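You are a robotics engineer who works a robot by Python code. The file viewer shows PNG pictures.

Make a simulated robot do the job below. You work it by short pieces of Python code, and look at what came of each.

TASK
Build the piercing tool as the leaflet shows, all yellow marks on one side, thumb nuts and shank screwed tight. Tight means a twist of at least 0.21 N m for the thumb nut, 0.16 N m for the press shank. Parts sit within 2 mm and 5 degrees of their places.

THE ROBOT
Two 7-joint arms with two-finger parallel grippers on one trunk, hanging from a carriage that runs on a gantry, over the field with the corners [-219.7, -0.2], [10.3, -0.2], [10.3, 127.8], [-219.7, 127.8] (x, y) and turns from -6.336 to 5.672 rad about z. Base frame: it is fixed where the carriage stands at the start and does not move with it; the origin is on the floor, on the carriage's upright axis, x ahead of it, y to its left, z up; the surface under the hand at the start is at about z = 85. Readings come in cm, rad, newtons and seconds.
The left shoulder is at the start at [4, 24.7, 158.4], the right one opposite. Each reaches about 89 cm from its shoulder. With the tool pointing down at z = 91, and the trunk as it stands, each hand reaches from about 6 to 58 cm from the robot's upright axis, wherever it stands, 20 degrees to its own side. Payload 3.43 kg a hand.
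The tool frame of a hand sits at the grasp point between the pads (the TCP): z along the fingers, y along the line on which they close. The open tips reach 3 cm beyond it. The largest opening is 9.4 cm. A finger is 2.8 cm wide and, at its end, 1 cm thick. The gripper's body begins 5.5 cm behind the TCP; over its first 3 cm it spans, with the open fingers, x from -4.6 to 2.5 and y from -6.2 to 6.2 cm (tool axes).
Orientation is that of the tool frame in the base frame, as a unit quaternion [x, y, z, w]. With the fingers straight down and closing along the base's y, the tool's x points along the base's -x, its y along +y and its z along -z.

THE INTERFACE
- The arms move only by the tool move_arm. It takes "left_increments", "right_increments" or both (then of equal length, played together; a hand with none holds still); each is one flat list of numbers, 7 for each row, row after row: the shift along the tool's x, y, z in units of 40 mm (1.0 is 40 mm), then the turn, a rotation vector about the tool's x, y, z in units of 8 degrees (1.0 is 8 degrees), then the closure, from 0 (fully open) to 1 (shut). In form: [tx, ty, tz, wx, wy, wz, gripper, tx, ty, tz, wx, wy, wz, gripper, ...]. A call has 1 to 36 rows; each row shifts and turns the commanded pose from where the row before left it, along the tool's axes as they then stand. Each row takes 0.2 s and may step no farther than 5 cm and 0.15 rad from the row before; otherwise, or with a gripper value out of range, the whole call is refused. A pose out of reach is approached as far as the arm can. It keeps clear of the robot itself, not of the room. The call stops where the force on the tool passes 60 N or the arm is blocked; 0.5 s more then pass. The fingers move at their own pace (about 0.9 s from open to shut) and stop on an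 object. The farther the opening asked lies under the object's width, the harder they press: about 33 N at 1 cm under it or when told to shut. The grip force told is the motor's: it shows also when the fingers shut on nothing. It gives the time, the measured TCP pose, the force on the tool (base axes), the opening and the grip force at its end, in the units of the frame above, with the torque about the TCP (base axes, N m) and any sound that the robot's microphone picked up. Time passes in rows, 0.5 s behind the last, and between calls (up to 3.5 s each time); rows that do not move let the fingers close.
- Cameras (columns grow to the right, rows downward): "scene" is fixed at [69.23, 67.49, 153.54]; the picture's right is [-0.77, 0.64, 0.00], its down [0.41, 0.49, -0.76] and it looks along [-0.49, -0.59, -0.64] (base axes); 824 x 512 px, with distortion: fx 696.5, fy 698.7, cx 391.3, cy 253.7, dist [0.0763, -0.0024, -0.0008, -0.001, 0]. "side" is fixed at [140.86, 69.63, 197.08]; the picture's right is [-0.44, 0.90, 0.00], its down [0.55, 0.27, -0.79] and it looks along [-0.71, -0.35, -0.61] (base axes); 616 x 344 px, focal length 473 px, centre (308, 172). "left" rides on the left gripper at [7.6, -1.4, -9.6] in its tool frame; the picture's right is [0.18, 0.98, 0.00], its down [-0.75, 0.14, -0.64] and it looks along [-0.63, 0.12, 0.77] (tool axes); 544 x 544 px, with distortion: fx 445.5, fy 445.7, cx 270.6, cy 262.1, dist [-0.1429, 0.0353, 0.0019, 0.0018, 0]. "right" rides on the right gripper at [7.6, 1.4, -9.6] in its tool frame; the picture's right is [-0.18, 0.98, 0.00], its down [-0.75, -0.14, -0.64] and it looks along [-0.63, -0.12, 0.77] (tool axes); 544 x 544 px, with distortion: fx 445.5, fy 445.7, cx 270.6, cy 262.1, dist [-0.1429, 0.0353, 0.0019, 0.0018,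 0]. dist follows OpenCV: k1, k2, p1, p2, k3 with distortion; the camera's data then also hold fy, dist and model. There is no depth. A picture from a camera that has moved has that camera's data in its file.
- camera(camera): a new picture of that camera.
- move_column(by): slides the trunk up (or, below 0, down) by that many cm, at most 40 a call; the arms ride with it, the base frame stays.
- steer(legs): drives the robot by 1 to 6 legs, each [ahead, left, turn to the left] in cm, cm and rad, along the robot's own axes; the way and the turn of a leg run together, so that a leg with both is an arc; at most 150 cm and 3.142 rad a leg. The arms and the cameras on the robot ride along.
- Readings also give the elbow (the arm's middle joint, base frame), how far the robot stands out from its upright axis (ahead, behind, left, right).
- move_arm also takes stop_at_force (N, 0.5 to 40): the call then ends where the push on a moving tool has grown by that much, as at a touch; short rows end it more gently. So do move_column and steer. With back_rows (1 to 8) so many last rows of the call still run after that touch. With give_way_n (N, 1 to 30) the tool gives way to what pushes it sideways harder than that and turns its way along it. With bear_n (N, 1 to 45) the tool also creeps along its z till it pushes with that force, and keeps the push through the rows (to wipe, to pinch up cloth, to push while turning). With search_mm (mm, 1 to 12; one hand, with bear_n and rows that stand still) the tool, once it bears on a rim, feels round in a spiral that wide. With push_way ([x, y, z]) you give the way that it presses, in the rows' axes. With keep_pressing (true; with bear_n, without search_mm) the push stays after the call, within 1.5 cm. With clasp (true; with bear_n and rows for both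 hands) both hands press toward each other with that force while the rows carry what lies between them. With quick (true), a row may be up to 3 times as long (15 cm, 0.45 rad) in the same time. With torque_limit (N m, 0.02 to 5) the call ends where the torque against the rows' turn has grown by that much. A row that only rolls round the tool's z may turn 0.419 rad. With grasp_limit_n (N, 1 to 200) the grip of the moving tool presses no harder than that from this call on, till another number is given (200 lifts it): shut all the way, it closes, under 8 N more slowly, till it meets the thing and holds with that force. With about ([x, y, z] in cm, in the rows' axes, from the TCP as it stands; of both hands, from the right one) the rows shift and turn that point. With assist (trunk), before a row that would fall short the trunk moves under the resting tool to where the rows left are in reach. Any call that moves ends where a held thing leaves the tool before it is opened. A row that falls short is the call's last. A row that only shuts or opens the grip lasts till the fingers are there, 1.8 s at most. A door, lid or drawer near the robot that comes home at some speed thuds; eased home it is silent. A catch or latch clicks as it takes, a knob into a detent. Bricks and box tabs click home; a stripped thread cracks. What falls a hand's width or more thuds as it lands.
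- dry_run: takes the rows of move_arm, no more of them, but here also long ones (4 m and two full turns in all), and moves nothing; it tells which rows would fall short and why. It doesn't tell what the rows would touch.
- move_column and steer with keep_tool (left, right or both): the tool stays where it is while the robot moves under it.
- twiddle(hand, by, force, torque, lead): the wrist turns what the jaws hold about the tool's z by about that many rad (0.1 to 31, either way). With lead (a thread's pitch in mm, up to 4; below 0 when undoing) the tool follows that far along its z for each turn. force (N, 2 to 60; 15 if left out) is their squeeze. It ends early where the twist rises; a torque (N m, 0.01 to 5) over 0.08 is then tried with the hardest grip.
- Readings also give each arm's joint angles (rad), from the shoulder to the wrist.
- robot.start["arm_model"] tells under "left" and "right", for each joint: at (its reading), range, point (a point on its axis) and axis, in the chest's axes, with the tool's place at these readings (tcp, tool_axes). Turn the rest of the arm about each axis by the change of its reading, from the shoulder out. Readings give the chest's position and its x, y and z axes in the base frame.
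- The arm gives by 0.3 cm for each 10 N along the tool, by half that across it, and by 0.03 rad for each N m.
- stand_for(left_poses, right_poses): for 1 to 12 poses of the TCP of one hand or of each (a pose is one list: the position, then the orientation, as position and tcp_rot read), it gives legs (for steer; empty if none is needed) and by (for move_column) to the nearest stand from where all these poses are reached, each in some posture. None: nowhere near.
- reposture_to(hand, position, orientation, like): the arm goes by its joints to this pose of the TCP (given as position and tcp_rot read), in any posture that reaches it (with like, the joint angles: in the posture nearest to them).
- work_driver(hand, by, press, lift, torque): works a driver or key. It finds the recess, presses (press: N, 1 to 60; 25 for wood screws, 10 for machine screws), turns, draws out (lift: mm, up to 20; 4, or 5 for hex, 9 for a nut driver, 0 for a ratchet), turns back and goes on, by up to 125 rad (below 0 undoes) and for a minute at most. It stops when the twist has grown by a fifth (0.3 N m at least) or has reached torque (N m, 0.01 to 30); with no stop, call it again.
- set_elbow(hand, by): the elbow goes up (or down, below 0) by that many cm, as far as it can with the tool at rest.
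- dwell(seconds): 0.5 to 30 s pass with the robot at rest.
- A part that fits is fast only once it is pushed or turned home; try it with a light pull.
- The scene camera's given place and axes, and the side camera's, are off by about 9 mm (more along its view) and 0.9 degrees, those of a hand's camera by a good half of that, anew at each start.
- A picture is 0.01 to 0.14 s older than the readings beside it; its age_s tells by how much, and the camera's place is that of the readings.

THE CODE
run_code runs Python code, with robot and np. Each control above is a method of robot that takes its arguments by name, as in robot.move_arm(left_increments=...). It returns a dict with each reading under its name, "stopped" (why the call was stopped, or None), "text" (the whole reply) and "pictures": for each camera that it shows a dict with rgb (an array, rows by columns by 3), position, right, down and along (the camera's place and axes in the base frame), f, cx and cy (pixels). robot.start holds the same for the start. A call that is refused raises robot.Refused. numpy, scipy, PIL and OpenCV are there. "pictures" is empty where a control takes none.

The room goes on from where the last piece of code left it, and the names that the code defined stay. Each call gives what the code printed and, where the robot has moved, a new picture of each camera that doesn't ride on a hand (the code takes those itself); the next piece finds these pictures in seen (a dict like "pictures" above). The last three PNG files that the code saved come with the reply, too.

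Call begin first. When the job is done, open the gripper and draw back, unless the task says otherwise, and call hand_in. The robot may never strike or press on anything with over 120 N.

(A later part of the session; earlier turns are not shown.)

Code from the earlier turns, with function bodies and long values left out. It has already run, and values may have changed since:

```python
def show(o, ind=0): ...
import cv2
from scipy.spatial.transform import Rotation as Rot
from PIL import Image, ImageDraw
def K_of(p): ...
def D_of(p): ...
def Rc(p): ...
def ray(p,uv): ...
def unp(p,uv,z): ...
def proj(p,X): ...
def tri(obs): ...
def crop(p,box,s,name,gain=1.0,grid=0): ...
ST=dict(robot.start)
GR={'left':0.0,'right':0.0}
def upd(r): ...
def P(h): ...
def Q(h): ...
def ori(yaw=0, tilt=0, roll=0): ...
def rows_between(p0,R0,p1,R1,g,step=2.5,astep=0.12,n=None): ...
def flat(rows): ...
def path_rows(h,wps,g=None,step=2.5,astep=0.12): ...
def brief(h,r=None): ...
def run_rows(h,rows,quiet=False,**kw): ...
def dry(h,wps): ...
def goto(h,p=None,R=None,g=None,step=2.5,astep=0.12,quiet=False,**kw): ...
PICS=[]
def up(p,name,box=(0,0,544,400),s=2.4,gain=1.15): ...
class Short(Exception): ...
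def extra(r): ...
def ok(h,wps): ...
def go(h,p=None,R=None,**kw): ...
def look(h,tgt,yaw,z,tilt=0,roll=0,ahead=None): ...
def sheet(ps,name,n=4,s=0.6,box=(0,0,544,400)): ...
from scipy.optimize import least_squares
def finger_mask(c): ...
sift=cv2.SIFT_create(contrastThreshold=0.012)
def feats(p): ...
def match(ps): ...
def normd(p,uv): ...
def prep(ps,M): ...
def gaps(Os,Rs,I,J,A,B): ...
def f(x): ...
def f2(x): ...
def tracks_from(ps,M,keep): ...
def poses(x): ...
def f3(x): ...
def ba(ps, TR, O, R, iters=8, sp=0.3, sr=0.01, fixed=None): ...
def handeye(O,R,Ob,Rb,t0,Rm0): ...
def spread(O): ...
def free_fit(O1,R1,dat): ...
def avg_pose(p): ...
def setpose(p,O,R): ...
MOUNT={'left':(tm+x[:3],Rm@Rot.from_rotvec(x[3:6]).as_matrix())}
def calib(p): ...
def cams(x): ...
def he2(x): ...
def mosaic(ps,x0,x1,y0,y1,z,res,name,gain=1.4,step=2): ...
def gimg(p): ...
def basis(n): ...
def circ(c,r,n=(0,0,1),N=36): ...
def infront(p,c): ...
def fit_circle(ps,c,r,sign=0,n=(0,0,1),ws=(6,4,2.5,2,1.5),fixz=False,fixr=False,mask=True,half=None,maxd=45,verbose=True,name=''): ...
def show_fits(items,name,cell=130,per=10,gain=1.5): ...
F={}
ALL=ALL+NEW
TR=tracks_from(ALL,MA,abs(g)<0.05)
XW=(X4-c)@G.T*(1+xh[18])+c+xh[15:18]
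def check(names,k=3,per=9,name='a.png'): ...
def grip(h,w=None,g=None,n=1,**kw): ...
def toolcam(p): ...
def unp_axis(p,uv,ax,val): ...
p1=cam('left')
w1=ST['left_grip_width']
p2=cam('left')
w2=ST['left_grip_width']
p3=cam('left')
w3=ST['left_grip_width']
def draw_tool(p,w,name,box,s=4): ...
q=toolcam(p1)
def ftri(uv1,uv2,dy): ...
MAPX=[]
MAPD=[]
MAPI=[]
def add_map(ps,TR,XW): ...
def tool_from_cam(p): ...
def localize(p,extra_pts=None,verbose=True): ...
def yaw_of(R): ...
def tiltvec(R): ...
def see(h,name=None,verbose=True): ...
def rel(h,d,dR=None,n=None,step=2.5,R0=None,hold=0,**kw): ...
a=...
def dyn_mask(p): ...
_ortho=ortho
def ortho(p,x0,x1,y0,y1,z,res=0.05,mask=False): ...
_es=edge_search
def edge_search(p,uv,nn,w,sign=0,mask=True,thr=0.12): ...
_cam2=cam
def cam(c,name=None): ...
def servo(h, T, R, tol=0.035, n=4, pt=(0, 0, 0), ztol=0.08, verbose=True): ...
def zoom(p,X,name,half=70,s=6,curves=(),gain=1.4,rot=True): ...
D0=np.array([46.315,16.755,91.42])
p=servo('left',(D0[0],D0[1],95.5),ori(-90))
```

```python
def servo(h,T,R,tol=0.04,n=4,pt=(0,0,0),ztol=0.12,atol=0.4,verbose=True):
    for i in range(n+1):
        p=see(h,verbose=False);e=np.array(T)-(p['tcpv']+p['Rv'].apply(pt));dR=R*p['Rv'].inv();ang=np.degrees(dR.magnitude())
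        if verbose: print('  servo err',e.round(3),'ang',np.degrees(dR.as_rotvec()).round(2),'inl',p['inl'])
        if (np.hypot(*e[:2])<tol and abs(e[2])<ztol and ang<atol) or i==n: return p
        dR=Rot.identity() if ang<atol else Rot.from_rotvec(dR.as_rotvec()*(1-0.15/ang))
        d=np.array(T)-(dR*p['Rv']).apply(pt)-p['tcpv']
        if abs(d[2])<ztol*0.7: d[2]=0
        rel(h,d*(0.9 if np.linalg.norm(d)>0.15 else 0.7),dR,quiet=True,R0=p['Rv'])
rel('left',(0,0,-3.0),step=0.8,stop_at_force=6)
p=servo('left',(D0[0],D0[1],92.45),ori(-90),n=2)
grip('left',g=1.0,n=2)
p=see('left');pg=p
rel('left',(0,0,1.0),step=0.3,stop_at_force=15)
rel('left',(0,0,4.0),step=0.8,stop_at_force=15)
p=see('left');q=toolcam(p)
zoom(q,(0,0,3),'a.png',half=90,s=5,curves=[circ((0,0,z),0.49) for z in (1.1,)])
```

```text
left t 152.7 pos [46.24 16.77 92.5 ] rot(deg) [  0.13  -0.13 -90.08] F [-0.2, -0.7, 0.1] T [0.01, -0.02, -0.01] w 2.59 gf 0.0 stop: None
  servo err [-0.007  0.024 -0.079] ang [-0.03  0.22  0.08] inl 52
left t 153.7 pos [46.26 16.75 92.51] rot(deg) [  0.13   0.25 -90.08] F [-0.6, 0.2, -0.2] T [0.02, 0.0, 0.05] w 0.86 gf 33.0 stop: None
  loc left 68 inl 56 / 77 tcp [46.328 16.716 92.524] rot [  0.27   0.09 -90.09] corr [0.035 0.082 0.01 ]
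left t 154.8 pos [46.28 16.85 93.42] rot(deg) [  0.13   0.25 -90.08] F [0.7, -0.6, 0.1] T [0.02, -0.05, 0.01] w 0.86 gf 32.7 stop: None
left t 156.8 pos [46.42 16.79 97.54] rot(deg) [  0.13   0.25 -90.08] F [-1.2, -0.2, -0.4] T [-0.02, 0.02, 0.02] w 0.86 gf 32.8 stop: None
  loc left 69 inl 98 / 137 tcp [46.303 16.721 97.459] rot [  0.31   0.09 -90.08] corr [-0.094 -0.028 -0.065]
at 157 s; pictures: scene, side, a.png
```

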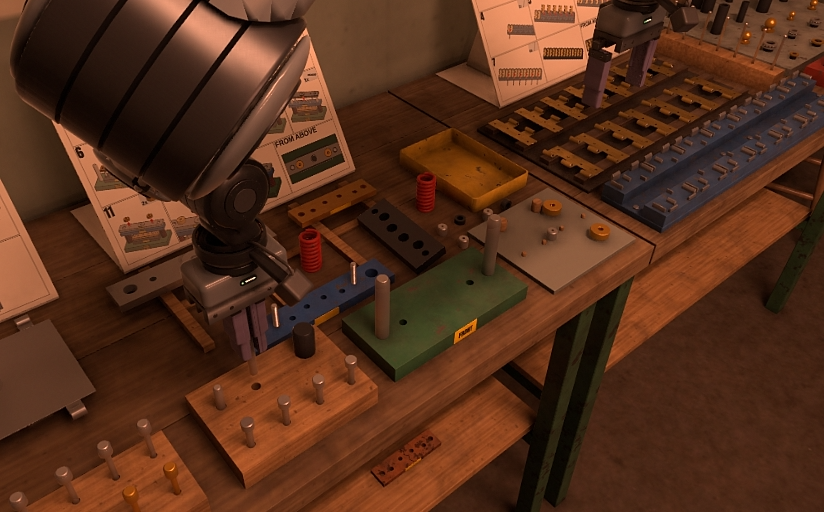

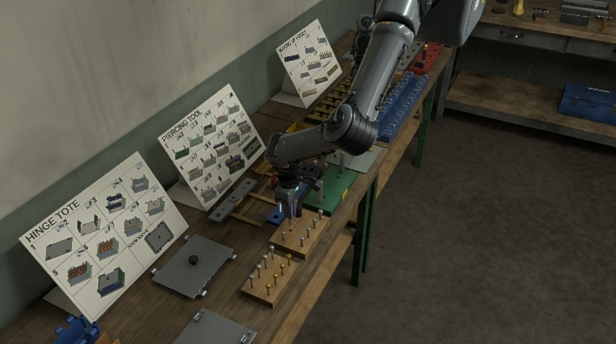

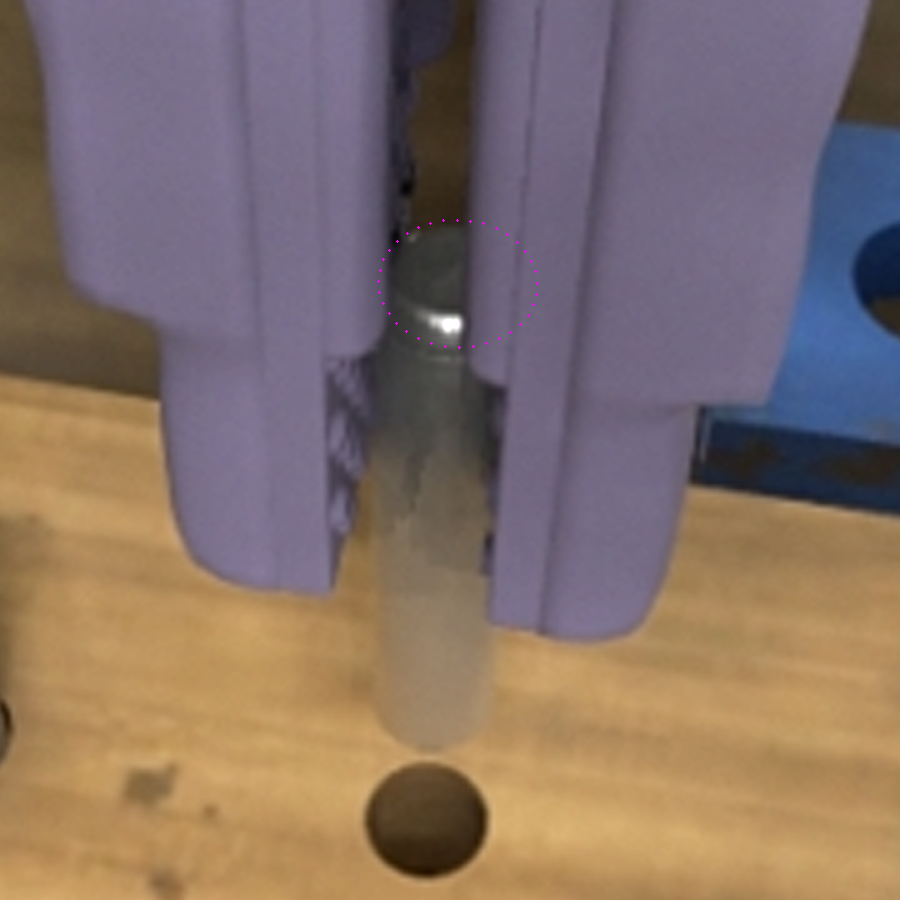

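```python
def to_tool(p,X): return p['Rv'].inv().apply(np.array(X,float)-p['tcpv'])
print(to_tool(pg,(46.315,16.755,91.5)),to_tool(pg,(46.315,16.755,86.3)))
H1=F['gh1']['c'];H0=F['gh0']['c']
go('left',(46,16.7,104),quiet=True)
go('left',(H1[0]-1,H1[1],104),ori(0))
go('left',(H1[0],H1[1],97),ori(0),step=1.5,stop_at_force=8)
p=see('left');q=toolcam(p)
zoom(q,(0,0,6),'a.png',half=60,s=7,curves=[circ((0,0,z),0.49) for z in (6.0,)]+[to_tool(p,circ(H1,0.515))])
```

```text
[ 0.034 -0.011  1.024] [ 0.009 -0.002  6.224]
left t 161.1 pos [ 25.02  19.28 103.84] rot(deg) [ 0.    0.   -0.11] F [0.1, -0.6, -0.8] T [0.0, 0.01, 0.01] w 0.87 gf 33.0 stop: None
left t 164.3 pos [25.76 19.2  97.12] rot(deg) [ 0.    0.11 -0.11] F [0.6, 0.5, 0.1] T [-0.03, -0.01, 0.02] w 0.87 gf 32.8 stop: None
  loc left 70 inl 10 / 26 tcp [25.785 19.301 97.073] rot [ 0.04  0.09 -0.06] corr [-0.012  0.05   0.005]
at 164 s; pictures: scene, side, a.png
```

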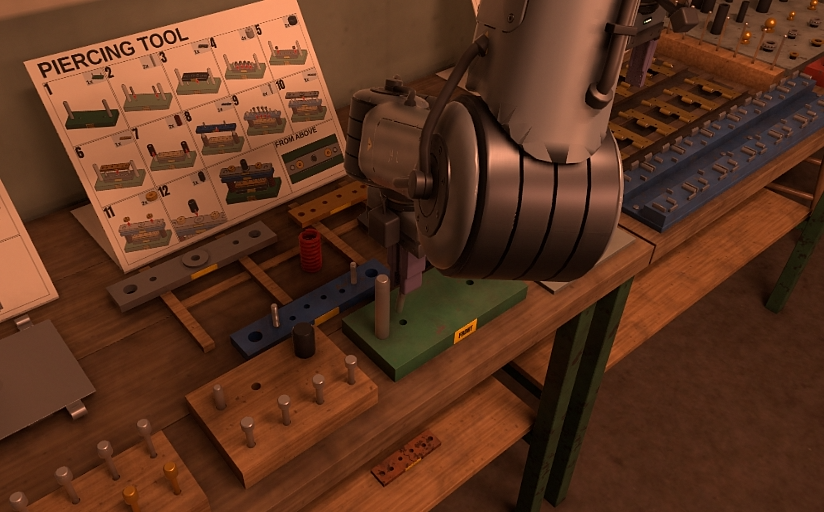

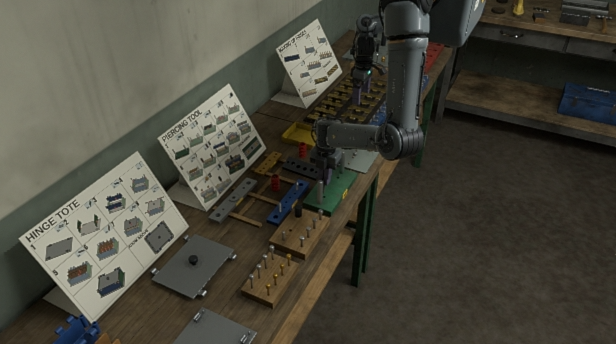

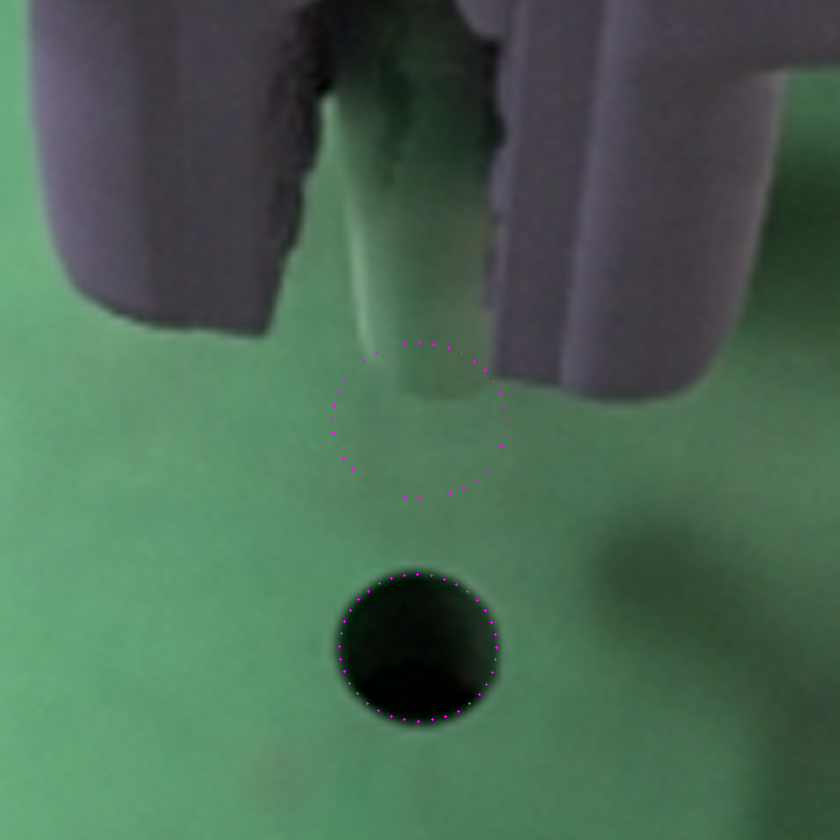

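```python
im=zoom(q,(0,0,6),None,half=60,s=4,gain=1).astype(float)
ref=np.median(im[260:300,60:120].reshape(-1,3),0)
a=np.clip((im-ref)*7+128,0,255).astype(np.uint8)
sc=seen['scene']
b=np.array(crop(sc,(360,255,440,335),6,None,1.8))
Image.fromarray(np.hstack([a,b])).save('a.png')
for nm,c in [('post0',(10.21,19.27,95.6)),('post1',(29.41,19.25,95.6))]:
    for z in (95.0,95.6,96.2,96.8):
        F[nm]=fit_circle(ALL,(c[0],c[1],z),0.7,0,name=nm,ws=(5,3,2,1.5))
check(['post0','post1'],k=8,per=8,name='b.png')
```

```text
post0 c [10.176 19.396 95.152] dia 1.588 views 6 med 0.023
post0 c [10.201 19.408 95.507] dia 1.620 views 8 med 0.031
post0 c [10.092 19.159 96.78 ] dia 1.432 views 6 med 0.031
post0 c [10.219 19.285 97.28 ] dia 1.365 views 12 med 0.018
post1 c [29.427 19.242 95.08 ] dia 1.850 views 5 med 0.034
post1 c [29.437 19.224 95.364] dia 1.909 views 6 med 0.043
post1 c [29.326 19.546 96.021] dia 1.449 views 4 med 0.026
post1 c [29.415 19.255 97.265] dia 1.376 views 5 med 0.019
at 164 s; pictures: a.png, b.png
```

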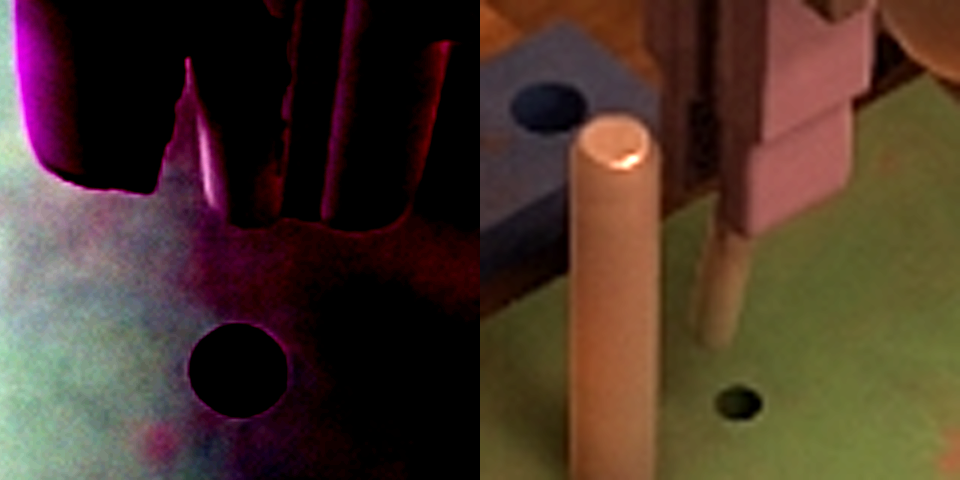

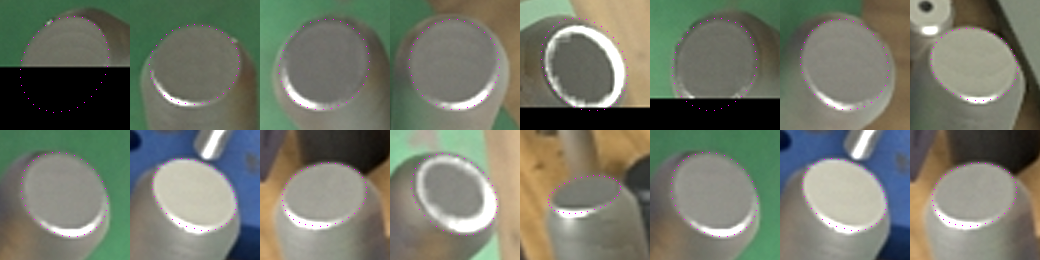

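```python
POST=[np.array([10.215,19.275,97.3]),np.array([29.412,19.25,97.3])]
go('left',(H1[0]-0.3,H1[1],108),ori(0),step=2,quiet=True)
go('left',(18,22,108),ori(-90))
print(ok('right',[((-5,22,106),ori(0,10)),((3,22,104),ori(0,45))]))
```

```text
left t 169.3 pos [ 17.99  22.19 107.94] rot(deg) [  0.13   0.13 -89.84] F [0.2, -0.1, -0.7] T [0.04, 0.04, -0.01] w 0.87 gf 33.3 stop: None
True
at 169 s; pictures: scene, side
```

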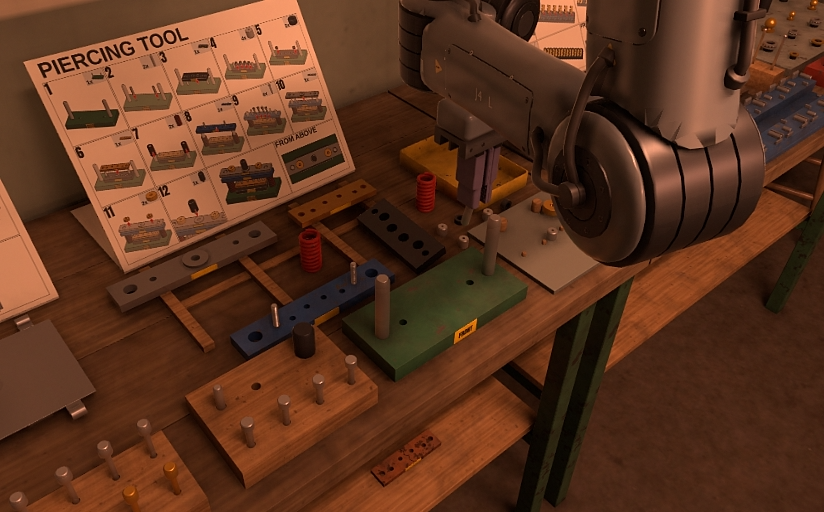

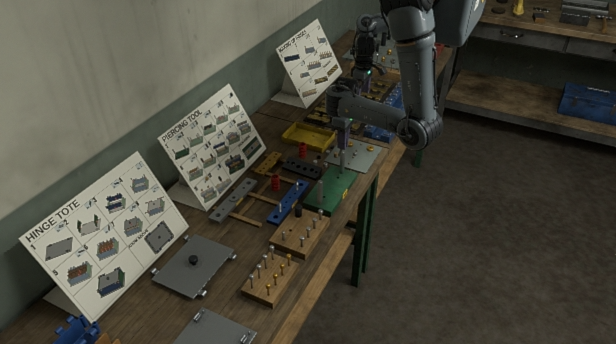

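```python
go('right',(-5,22,106),ori(0,10),quiet=True);go('right',(4,22,104),ori(0,45))
pl=see('left');pr=see('right')
def to_world(p,X): return p['tcpv']+p['Rv'].apply(np.array(X,float))
fing=[to_world(pl,np.array([[x,-1.4,z] for z in np.linspace(0,2.85,12)])) for x in(-1.4,1.4)]
ax=[to_world(pl,np.array([[x,0,z] for z in np.linspace(1,7,25)])) for x in(-0.49,0.49)]
zoom(pr,to_world(pl,(0,0,3.5)),'a.png',half=90,s=5,curves=fing+ax,gain=1.6)
up(pr,'b.png',s=1.6)
```

```text
right t 174.2 pos [  3.9   21.73 103.92] rot(deg) [  0.12 -45.18  -0.47] F [0.1, 0.1, 0.5] T [0.02, 0.0, -0.02] w 9.38 gf 0.1 stop: None
  loc left 71 inl 92 / 169 tcp [ 17.987  22.018 107.858] rot [  0.16  -0.06 -89.82] corr [-0.039 -0.06  -0.058]
  loc right 72 inl 46 / 110 tcp [  3.996  21.787 104.056] rot [ -0.09 -45.38  -0.5 ] corr [0.059 0.031 0.061]
at 174 s; pictures: scene, side, a.png, b.png
```

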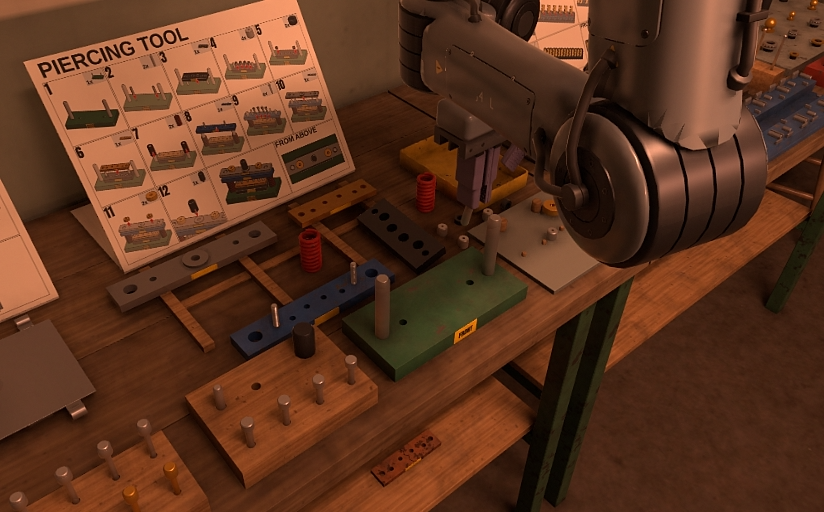

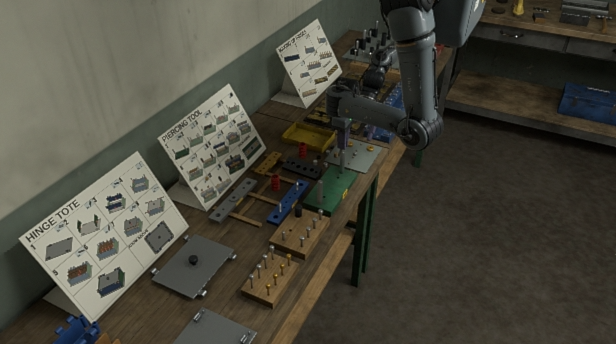

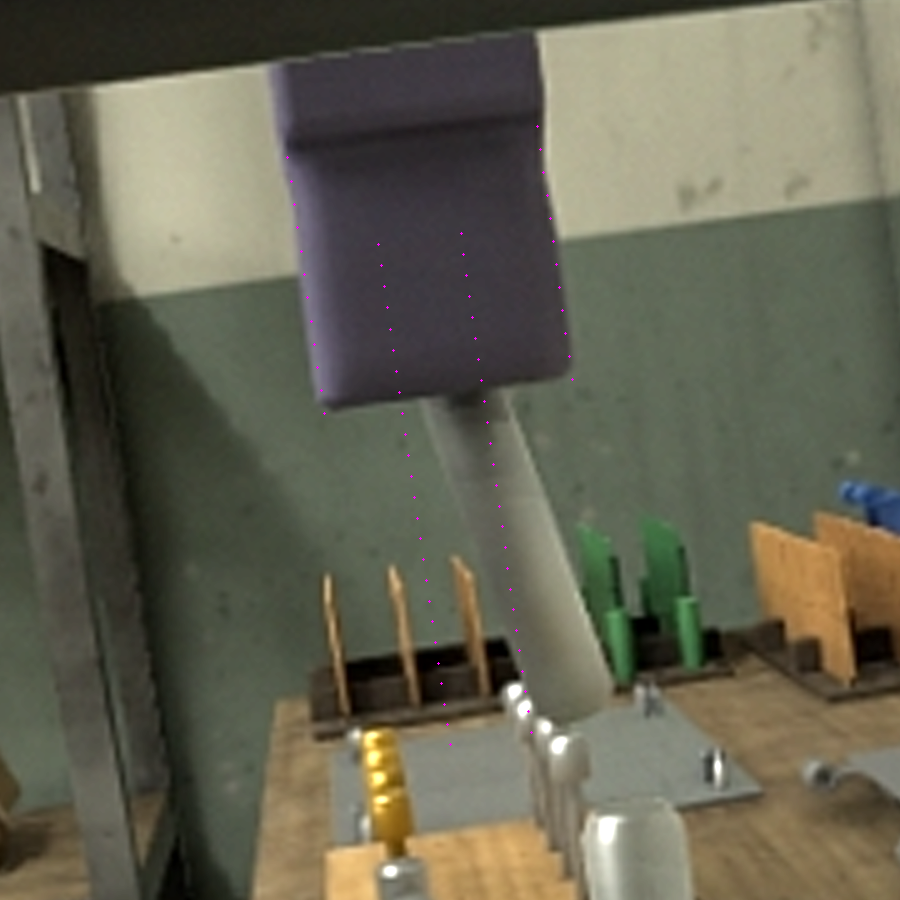

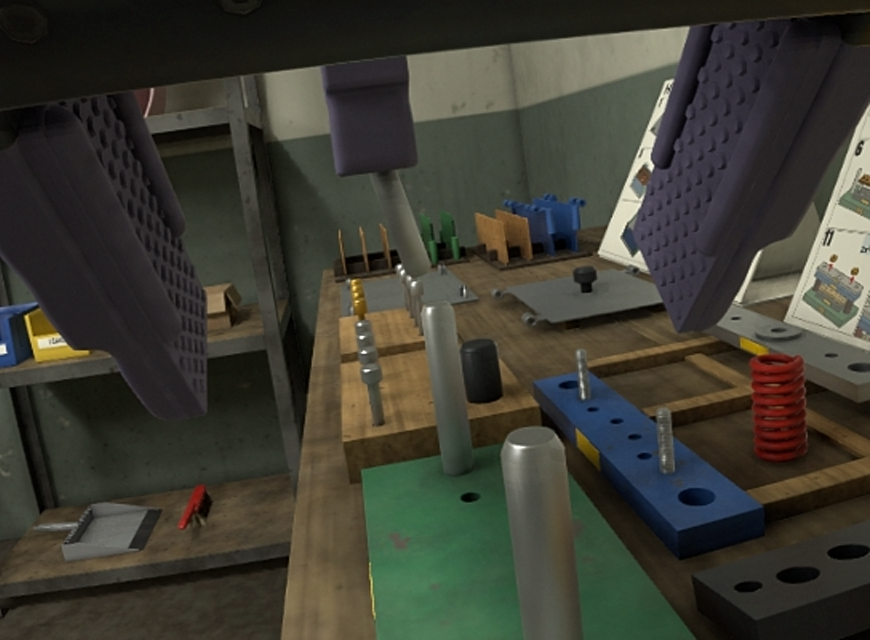

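```python
def zpix(p,X,uvz,half=90,s=5):
    m=proj(p,np.array(X,float));n=2*half*s
    return m+((n-1-np.array(uvz,float))-n/2)/s
def in_frame(p,ref):
    q=dict(p);setpose(q,to_tool(ref,p['position']),ref['Rv'].inv().as_matrix()@Rc(p));return q
qr=in_frame(pr,pl);Xc=to_world(pl,(0,0,3.5))
pts={k:unp_axis(qr,zpix(pr,Xc,v),1,0) for k,v in dict(r0=(508,392),r1=(610,680),l0=(423,402),l1=(522,672),tip=(578,718)).items()}
for k,v in pts.items(): print(k,v)
# refine by the two silhouette edges
def fit_rod(q,a,b,r,ws=(3,2,1.5),N=25):
    a=np.array(a,float);b=np.array(b,float)
    for w in ws:
        E=[]
        d=(b-a)/np.linalg.norm(b-a);side=np.cross(d,(a+b)/2-q['position']);side/=np.linalg.norm(side)
        t=np.linspace(0,1,N)
        for sg in(-1,1):
            C=a+t[:,None]*(b-a)+sg*r*side;uv=proj(q,C);nn=proj(q,C+sg*0.05*side)-uv;nn/=np.linalg.norm(nn,axis=1,keepdims=True)
            e,k,_=edge_search(q,uv,nn,w,0,False,0.1);D=ray(q,e[k]);nrm=np.cross(d,side)
            X=q['position']+D*(((a-q['position'])@nrm)/(D@nrm))[:,None]
            E.append(np.c_[(X-a)@d/np.linalg.norm(b-a),(X-a)@side,np.full(k.sum(),sg)])
        E=np.vstack(E)
        s=least_squares(lambda x:x[0]*(1-E[:,0])+x[1]*E[:,0]+x[2]*E[:,2]-E[:,1],[0,0,r],loss='cauchy',f_scale=0.015)
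        a=a+s.x[0]*side;b=b+s.x[1]*side;r=s.x[2]
    return a,b,r,np.median(abs(s.fun))
a,b,r,e=fit_rod(qr,(pts['r0']+pts['l0'])/2+[0,0,0.1],(pts['r1']+pts['l1'])/2,0.49);print(a,b,r,e)
d=(b-a)/np.linalg.norm(b-a);ang=np.degrees(np.arctan2(-d[0],d[2]));tip=a+d*((pts['tip']-a)@d);tip[1]=0.02;print(ang,tip)
Rt_=ori(20,-ang);print(Rt_.apply(d))
go('right',(-8,24,104),ori(0,30),quiet=True)
T=H0+[0,0,1.0]-Rt_.apply(tip);print(T)
go('left',(T[0],T[1],107),Rt_)
go('left',T+[0,0,1.5],Rt_,step=1.5,stop_at_force=6)
p=servo('left',H0+[0,0,1.0],Rt_,pt=tip)
zoom(p,H0,'a.png',half=70,s=5,curves=[circ(H0,0.515),circ(to_world(p,tip),0.35)])
pr=see('right');zoom(pr,H0+[0,0,2],'b.png',half=70,s=5,curves=[circ(H0,0.515),circ(to_world(p,tip),0.35)])
```

```text
r0 [-0.787  0.     2.929]
r1 [-1.526  0.     6.526]
l0 [0.226 0.    2.908]
l1 [-0.487  0.     6.266]
tip [-1.079  0.     6.924]
[-0.264  0.001  3.022] [-0.987  0.001  6.4  ] 0.5250034899513606 0.008094773560283097
12.088879282886236 [-1.098  0.02   6.919]
[-0.  0. -1.]
[14.076 19.376 95.616]
left t 179.4 pos [ 13.88  19.21 107.11] rot(deg) [-2.89 11.89 19.85] F [0.2, 0.8, -0.2] T [-0.01, 0.03, -0.02] w 0.87 gf 33.0 stop: None
left t 184.4 pos [14.15 19.55 96.95] rot(deg) [-1.5  12.   19.72] F [0.1, -0.2, -0.4] T [-0.02, 0.0, -0.01] w 0.87 gf 32.9 stop: None
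  servo err [-0.142 -0.207 -1.364] ang [-0.59 -0.15  0.24] inl 1
  servo err [-0.102  0.019 -0.186] ang [0.02 0.02 0.17] inl 0
  servo err [ 0.081 -0.033  0.033] ang [ 0.1  -0.08  0.31] inl 1
  servo err [-0.047  0.071  0.01 ] ang [ 0.06 -0.03  0.22] inl 1
  servo err [0.09  0.006 0.047] ang [ 0.14 -0.08  0.16] inl 1
  loc right 78 inl 25 / 84 tcp [ -8.083  24.034 104.113] rot [ -0.25 -30.17   0.17] corr [0.045 0.016 0.043]
at 186 s; pictures: scene, side, a.png, b.png
```

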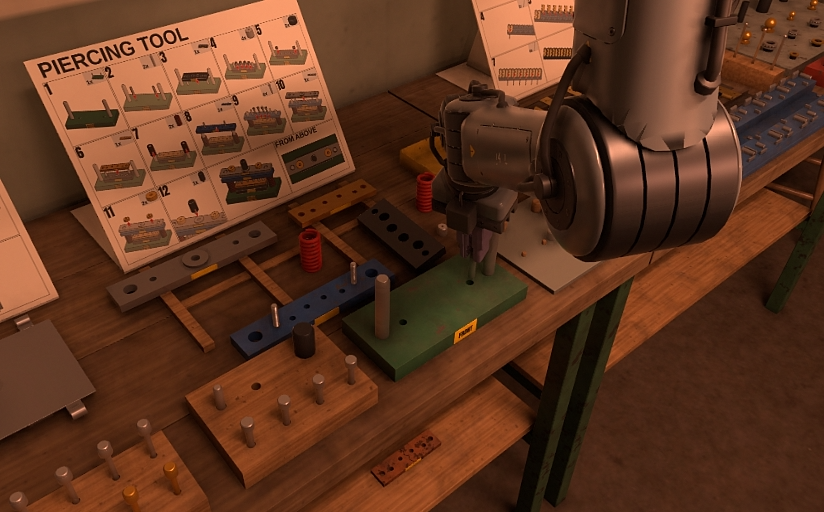

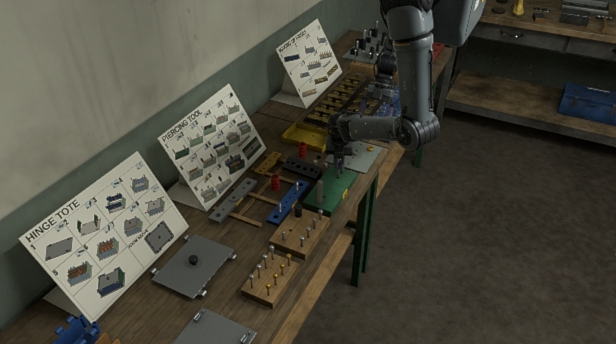

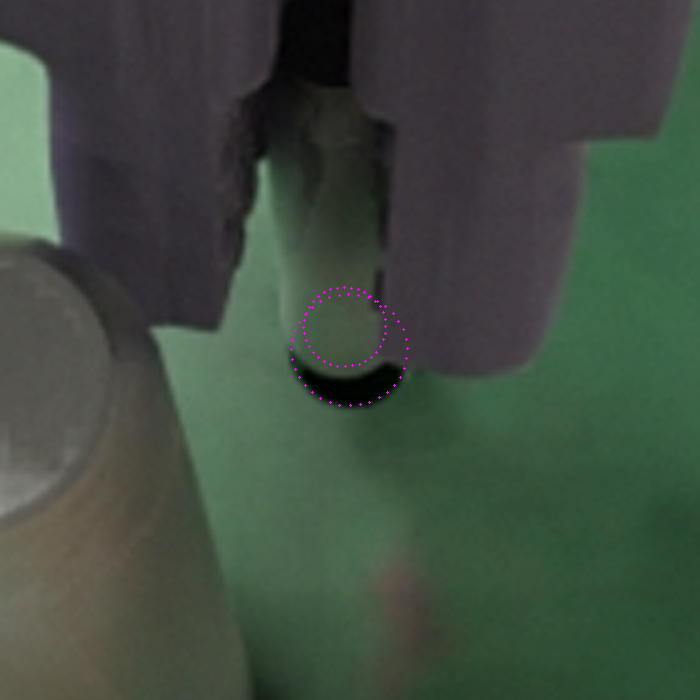

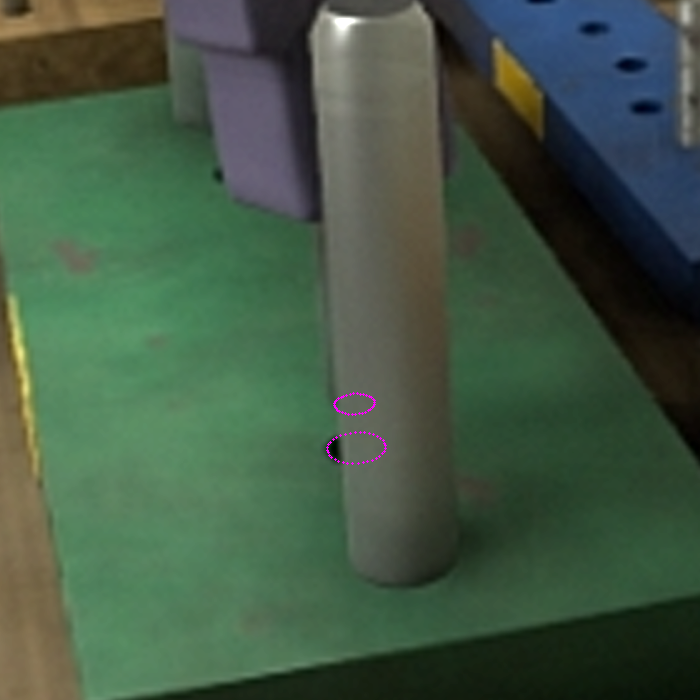

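```python
def line_pts(a,b,N=None):
    a=np.array(a,float);b=np.array(b,float);N=N or max(4,int(np.linalg.norm(b-a)/0.4))
    t=np.linspace(0.03,0.97,N)[:,None];return a+t*(b-a),np.tile((b-a)/np.linalg.norm(b-a),(N,1))
def circ_pts(c,r,n=(0,0,1),N=20):
    C=circ(c,r,n,N);T=np.cross(np.array(n,float),C-np.array(c));return C,T/np.linalg.norm(T,axis=1,keepdims=True)
def edge_obs(p,X,T,w,thr=0.25):
    c=(X-p['position'])@Rc(p);v=(c[:,2]>3)&(np.hypot(c[:,0],c[:,1])<0.95*c[:,2]);idx=np.where(v)[0]
    if len(idx)==0: return idx,np.zeros((0,2)),np.zeros((0,2))
    uv=proj(p,X[idx]);t=proj(p,X[idx]+0.02*T[idx])-uv;nn=np.c_[t[:,1],-t[:,0]];nn/=np.linalg.norm(nn,axis=1,keepdims=True)
    e,k,b=edge_search(p,uv,nn,w,0,True,thr);return idx[k],e[k],nn[k]
def fit_line(ps,a,b,ws=(6,3,2,1.5),fixz=True,name=''):
    a=np.array(a,float);b=np.array(b,float)
    for w in ws:
        X,T=line_pts(a,b);d=T[0];s_=np.cross([0,0,1.],d);s_/=np.linalg.norm(s_);u=np.cross(d,s_);O=[];D=[]
        for p in ps:
            if np.linalg.norm(p['position']-(a+b)/2)>45: continue
            i,e,nn=edge_obs(p,X,T,w)
            if len(i)>3: O.append(np.tile(p['position'],(len(i),1)));D.append(ray(p,e))
        O=np.vstack(O);D=np.vstack(D)
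        def ends(x): return a+x[0]*s_+(0 if fixz else x[2])*u,b+x[1]*s_+(0 if fixz else x[3])*u
        def f(x):
            A,B=ends(x);n=np.cross(D,B-A);n/=np.linalg.norm(n,axis=1,keepdims=True);return np.r_[((A-O)*n).sum(1),x*1e-2]
        s=least_squares(f,np.zeros(4),loss='cauchy',f_scale=0.01*w);a,b=ends(s.x)
    print(name,a,b,len(O),'med %.3f'%np.median(abs(s.fun)));return a,b
zg=87.615
GL=[fit_line(ALL,(7.8,13.75,zg),(31.8,13.75,zg),fixz=False,name='back'),fit_line(ALL,(7.8,24.75,zg),(31.8,24.75,zg),fixz=False,name='front'),
    fit_line(ALL,(7.8,13.75,zg),(7.8,24.75,zg),fixz=False,name='x0'),fit_line(ALL,(31.8,13.75,zg),(31.8,24.75,zg),fixz=False,name='x1')]
LM={'green%d'%i:line_pts(*l) for i,l in enumerate(GL)}
LM['gh0']=circ_pts(H0,0.517);LM['gh1']=circ_pts(H1,0.517)
for k in ['bl0','bl1','bp0','bp1','bp2','bp3','or0','or1','op0','op1','op2','op3','gr0','gr1','gs0','gs1']: LM[k]=circ_pts(F[k]['c'],F[k]['r'],N=14)
def localize(p,verbose=True,use_edges=True):
    calib(p);feats(p)
    X=np.array(MAPX);D=np.array(MAPD);I=np.array(MAPI)
    c=(X-p['position'])@Rc(p);vis=(c[:,2]>3)&(np.hypot(c[:,0],c[:,1])<0.95*c[:,2])&MAPOK
    U=np.zeros((0,2));W=np.zeros((0,3))
    if vis.sum() and len(p['ft'][1]):
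        uv=np.full((len(X),2),-999.);uv[vis]=proj(p,X[vis])
        k=vis[I];D=D[k];I=I[k];fu=p['ft'][1];de=p['ft'][2]
        d=np.sqrt(np.maximum((de**2).sum(1)[:,None]+(D**2).sum(1)[None]-2*de@D.T,0))
        d[np.linalg.norm(fu[:,None]-uv[I][None],axis=2)>7]=1e4
        j=d.argmin(1);g=d[np.arange(len(d)),j]<260;U=fu[g];W=X[I[j[g]]]
    t,Rm=MOUNT[p['cam']];P0,R0=p['tcpa'],p['Ra']
    def nz(uv):
        if not len(uv): return np.zeros((0,2))
        n=normd(p,uv);return n[:,:2]/n[:,2:]
    n_=nz(U)
    LX=np.vstack([v[0] for v in LM.values()]);LT=np.vstack([v[1] for v in LM.values()])
    def pose(x):
        R=Rot.from_rotvec(x[3:])*R0;return P0+x[:3]+R.apply(t),R.as_matrix()@Rm
    def pr_(x,W):
        O,R=pose(x);c=(W-O)@R;return c[:,:2]/c[:,2:]
    x=np.zeros(6)
    for sc,w_ in((3,5),(2,4),(1,3),(0.6,2),(0.5,1.5)):
        setpose(p,*pose(x));i,e,nn=edge_obs(p,LX,LT,w_);en=nz(e);EX=LX[i]
        tt=pr_(x,EX+0.02*LT[i])-pr_(x,EX);nn=np.c_[tt[:,1],-tt[:,0]];nn/=np.linalg.norm(nn,axis=1,keepdims=True)+1e-12
        r1=lambda x:(pr_(x,W)-n_)*445
        r2=lambda x:((pr_(x,EX)-en)*nn).sum(1)*445
        for it in range(2):
            w1=1/(1+(np.linalg.norm(r1(x),axis=1)/sc)**2);w2=1/(1+(r2(x)/sc)**2)
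            x=least_squares(lambda x:np.r_[(r1(x)*w1[:,None]).ravel()/0.7,r2(x)*w2/0.9,x[:3]/0.05,x[3:]/0.0014],x).x
    setpose(p,*pose(x));p['tcpv'],p['Rv']=tool_from_cam(p);p['inl']=(int((np.linalg.norm(r1(x),axis=1)<1).sum()),int((abs(r2(x))<0.7).sum()));p['eo']=(i,e,r2(x))
    if verbose: print('  loc',p['cam'],p['id'],'inl',p['inl'],'/',len(W),len(i),'tcp',p['tcpv'],'rot',np.degrees(tiltvec(p['Rv'])).round(2),'corr',x[:3].round(3))
    return p
MAPOK=np.ones(len(MAPX),bool)
def feats(p):
    im,m,u,v=ortho(p,-15,60,-20,32,87,0.06,True)
    g=cv2.cvtColor(im,cv2.COLOR_RGB2GRAY); g=(255*(g/255.)**0.6).astype(np.uint8)
    m=cv2.erode(m,np.ones((9,9),np.uint8));kp=sift.detect(g,m);s_=set();k2=[]
    for k in kp:
        key=(round(k.pt[0],1),round(k.pt[1],1))
        if key in s_ or k.size>22: continue
        s_.add(key);k.angle=0;k2.append(k)
    if not k2: p['ft']=(np.zeros((0,2)),np.zeros((0,2)),np.zeros((0,128)));return
    kp,de=sift.compute(g,k2);pts=np.array([k.pt for k in kp],np.float32)-0.25
    uu=cv2.remap(u,pts[:,0:1],pts[:,1:2],cv2.INTER_LINEAR)[:,0];vv=cv2.remap(v,pts[:,0:1],pts[:,1:2],cv2.INTER_LINEAR)[:,0]
    p['ft']=(pts*0.06,np.c_[uu,vv],de)
def show_loc(p,name,s=2,gain=1.3,curves=()):
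    I=crop(p,(0,0,544,400),s,None,gain);d=ImageDraw.Draw(I)
    for q,r in zip(p['eo'][1],p['eo'][2]):
        q=(q+.5)*s;d.ellipse([q[0]-1,q[1]-1,q[0]+1,q[1]+1],fill=(255,255,0) if abs(r)<0.7 else (255,0,0))
    for C in curves:
        for q in np.atleast_2d(proj(p,C)):
            q=(q+.5)*s;d.ellipse([q[0]-1,q[1]-1,q[0]+1,q[1]+1],fill=(255,0,255))
    I.rotate(180).save(name)
for k in range(73,78): localize(PICS[k]); print(H0+[0,0,1]-to_world(PICS[k],tip))
show_loc(PICS[77],'a.png')
```

```text
back [ 7.8   13.771 87.635] [31.8   13.744 87.625] 924 med 0.011
front [ 7.8   24.761 87.628] [31.8   24.737 87.586] 366 med 0.013
x0 [ 7.824 13.75  87.607] [ 7.855 24.75  87.559] 291 med 0.009
x1 [31.799 13.75  87.611] [31.802 24.75  87.61 ] 218 med 0.011
  loc left 73 inl (0, 112) / 10 115 tcp [14.254 19.474 97.003] rot [-3.52 11.52 19.89] corr [ 0.025 -0.018  0.027]
[-0.158 -0.17  -1.388]
  loc left 74 inl (2, 97) / 16 99 tcp [14.109 19.332 95.709] rot [-4.14 11.37 19.84] corr [-0.075 -0.032 -0.095]
[-0.033  0.048 -0.093]
  loc left 75 inl (2, 94) / 12 97 tcp [13.98  19.441 95.579] rot [-4.17 11.47 19.74] corr [-0.01   0.016  0.   ]
[ 0.109 -0.056  0.036]
  loc left 76 inl (1, 96) / 14 99 tcp [14.087 19.342 95.586] rot [-4.15 11.42 19.8 ] corr [-0.057  0.031 -0.024]
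[-0.005  0.039  0.03 ]
  loc left 77 inl (0, 95) / 14 98 tcp [13.982 19.408 95.575] rot [-4.21 11.46 19.8 ] corr [0.029 0.001 0.024]
[ 0.105 -0.019  0.04 ]
at 186 s; pictures: a.png
```

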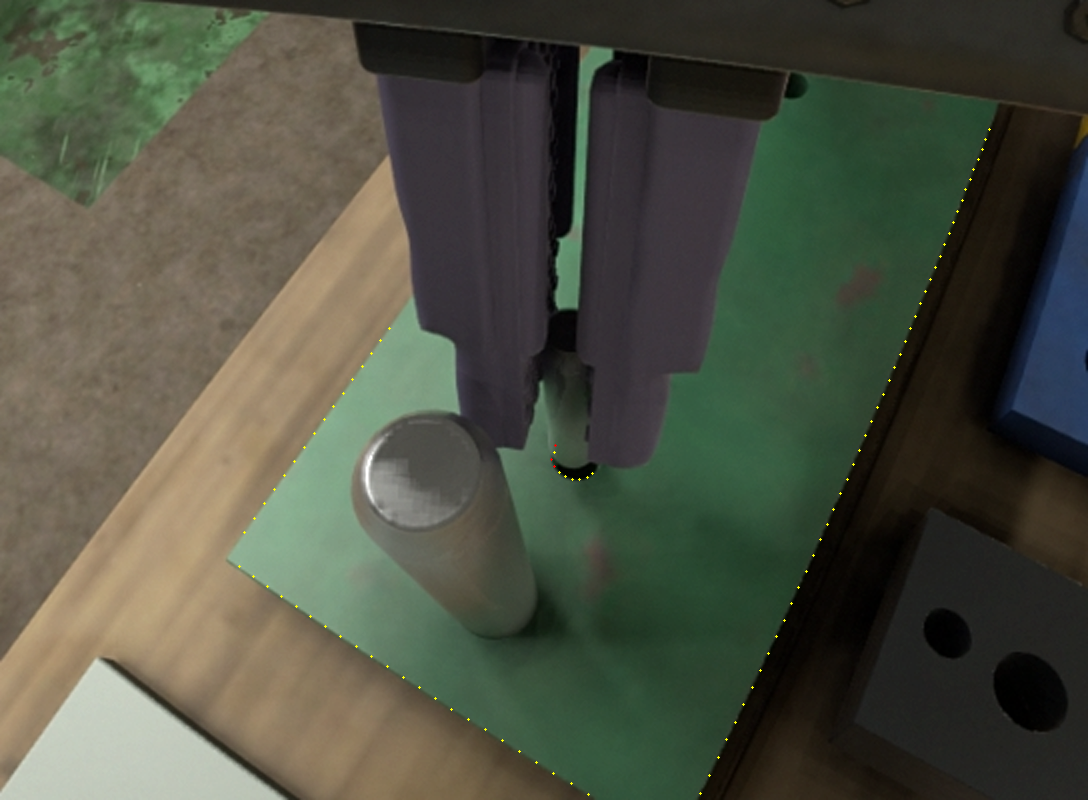

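```python
def servo(h,T,R,tol=0.04,n=4,pt=(0,0,0),ztol=0.12,atol=0.45,verbose=True):
    for i in range(n+1):
        p=see(h,verbose=False);e=np.array(T)-(p['tcpv']+p['Rv'].apply(pt));dR=R*p['Rv'].inv();ang=np.degrees(dR.magnitude())
        if verbose: print('  servo err',e.round(3),'ang',np.degrees(dR.as_rotvec()).round(2),'inl',p['inl'])
        if (np.hypot(*e[:2])<tol and abs(e[2])<ztol and ang<atol) or i==n: return p
        dR=Rot.identity() if ang<atol else Rot.from_rotvec(dR.as_rotvec()*(1-0.2/ang))
        d=np.array(T)-(dR*p['Rv']).apply(pt)-p['tcpv']
        if abs(d[2])<ztol*0.7: d[2]=0
        d=np.sign(d)*np.maximum(abs(d)-0.045,abs(d)*0.45)
        rel(h,d,dR,quiet=True,R0=p['Rv'])
def FT(h): return np.array(ST[h+'_ft_force'],float)
def TQ(h): return np.array(ST[h+'_wrist_torque'],float)
def press_in(h,dist,step=0.2,fmax=10,comply=True,verbose=True,flat_=1.5):
    # lower in small steps; ease sideways loads; end at fmax
    done=0
    while done<dist-1e-6:
        f=FT(h);lat=np.zeros(2)
        if comply and np.hypot(*f[:2])>flat_: lat=np.clip(f[:2]*0.012,-0.06,0.06)
        s=min(step,dist-done);r=rel(h,(lat[0],lat[1],-s),hold=3,quiet=True);done+=s
        if verbose: print('   down %.2f'%done,P(h),'F',FT(h),'T',TQ(h))
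        if r['stopped'] or FT(h)[2]>fmax: return False
    return True
p=servo('left',H0+[0,0,0.4],Rt_,pt=tip,n=3)
press_in('left',1.4,fmax=7)
p=see('left');print(to_world(p,tip)-H0)
zoom(p,H0,'a.png',half=70,s=5,curves=[circ(H0,0.515),circ(to_world(p,tip),0.35)])
```

```text
servo err [ 0.105 -0.02  -0.559] ang [ 0.12 -0.08  0.19] inl (2, 94)
  servo err [ 0.068 -0.031 -0.074] ang [-0.01 -0.04  0.21] inl (0, 91)
  servo err [ 0.046 -0.076 -0.073] ang [ 0.05 -0.08  0.2 ] inl (2, 90)
  servo err [-0.061 -0.026 -0.071] ang [0.07 0.05 0.15] inl (0, 93)
   down 0.20 [14.05 19.38 94.79] F [ 0.1  0.9 -0.4] T [-0.01 -0.01 -0.03]
   down 0.40 [14.08 19.23 94.71] F [ 0.2  0.1 -0.7] T [-0.01  0.    0.01]
   down 0.60 [14.11 19.36 94.46] F [ 0.3  0.2 -0.8] T [0.   0.01 0.01]
   down 0.80 [14.21 19.52 94.27] F [-0.4 -0.3 -0.8] T [0.   0.   0.03]
   down 1.00 [14.05 19.24 93.99] F [-0.2 -0.2 -0.3] T [-0.04 -0.02 -0.01]
   down 1.20 [14.05 19.34 93.76] F [ 0.8  0.4 -1. ] T [-0.01  0.    0.01]
   down 1.40 [14.06 19.35 93.68] F [ 0.5  0.7 -0.2] T [ 0.09 -0.05 -0.01]
  loc left 83 inl (0, 85) / 6 89 tcp [14.052 19.321 93.653] rot [-3.99 11.3  19.8 ] corr [-0.105  0.01  -0.007]
[-0.016 -0.041 -0.963]
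at 195 s; pictures: scene, side, a.png
```

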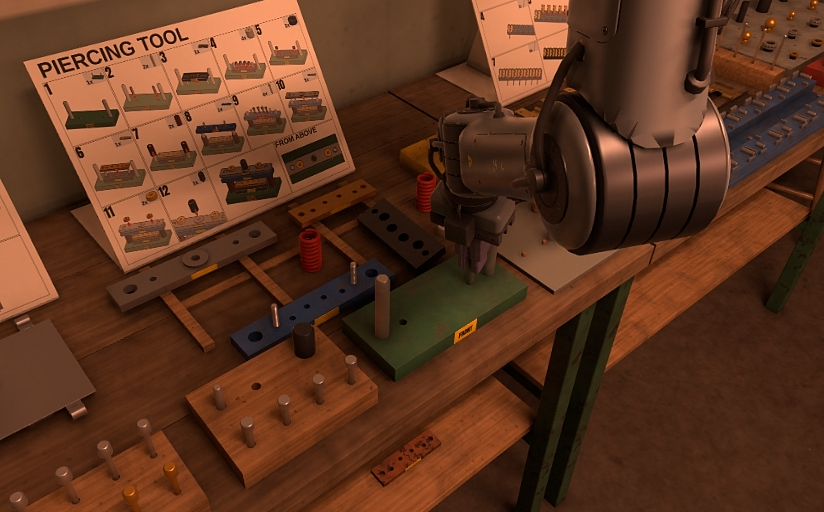

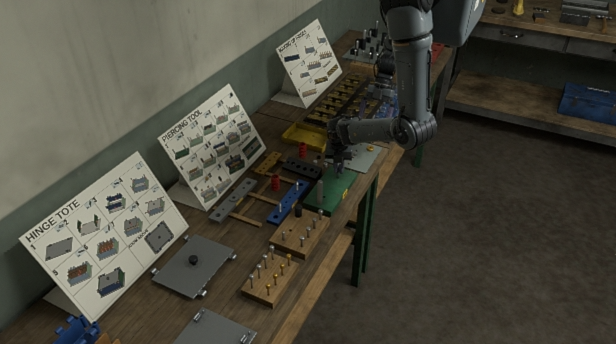

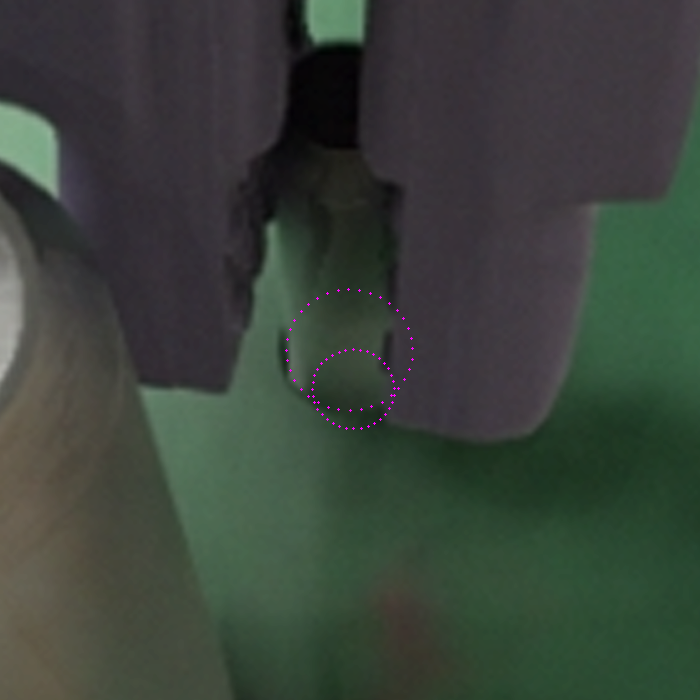

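```python
press_in('left',1.4,fmax=7)
p=see('left');print(to_world(p,tip)-H0)
```

```text
down 0.20 [14.11 19.28 93.62] F [ 2.2  0.9 -0.3] T [ 0.07 -0.07 -0.01]
   down 0.40 [14.13 19.25 93.39] F [1.9 0.7 0.1] T [ 0.11 -0.09 -0.02]
   down 0.60 [14.03 19.37 93.16] F [0.6 1.3 0.9] T [ 0.13 -0.1  -0.03]
   down 0.80 [14.05 19.34 93.11] F [1.1 4.7 4.9] T [ 0.22 -0.08 -0.01]
   down 1.00 [14.09 19.43 93.03] F [ 1.9  4.3 11.1] T [ 0.17 -0.09 -0.03]
  loc left 84 inl (1, 82) / 4 87 tcp [14.074 19.304 93.069] rot [-3.97 11.54 19.77] corr [-0.103 -0.07   0.032]
[-0.023 -0.056 -1.546]
at 199 s; pictures: scene, side
```

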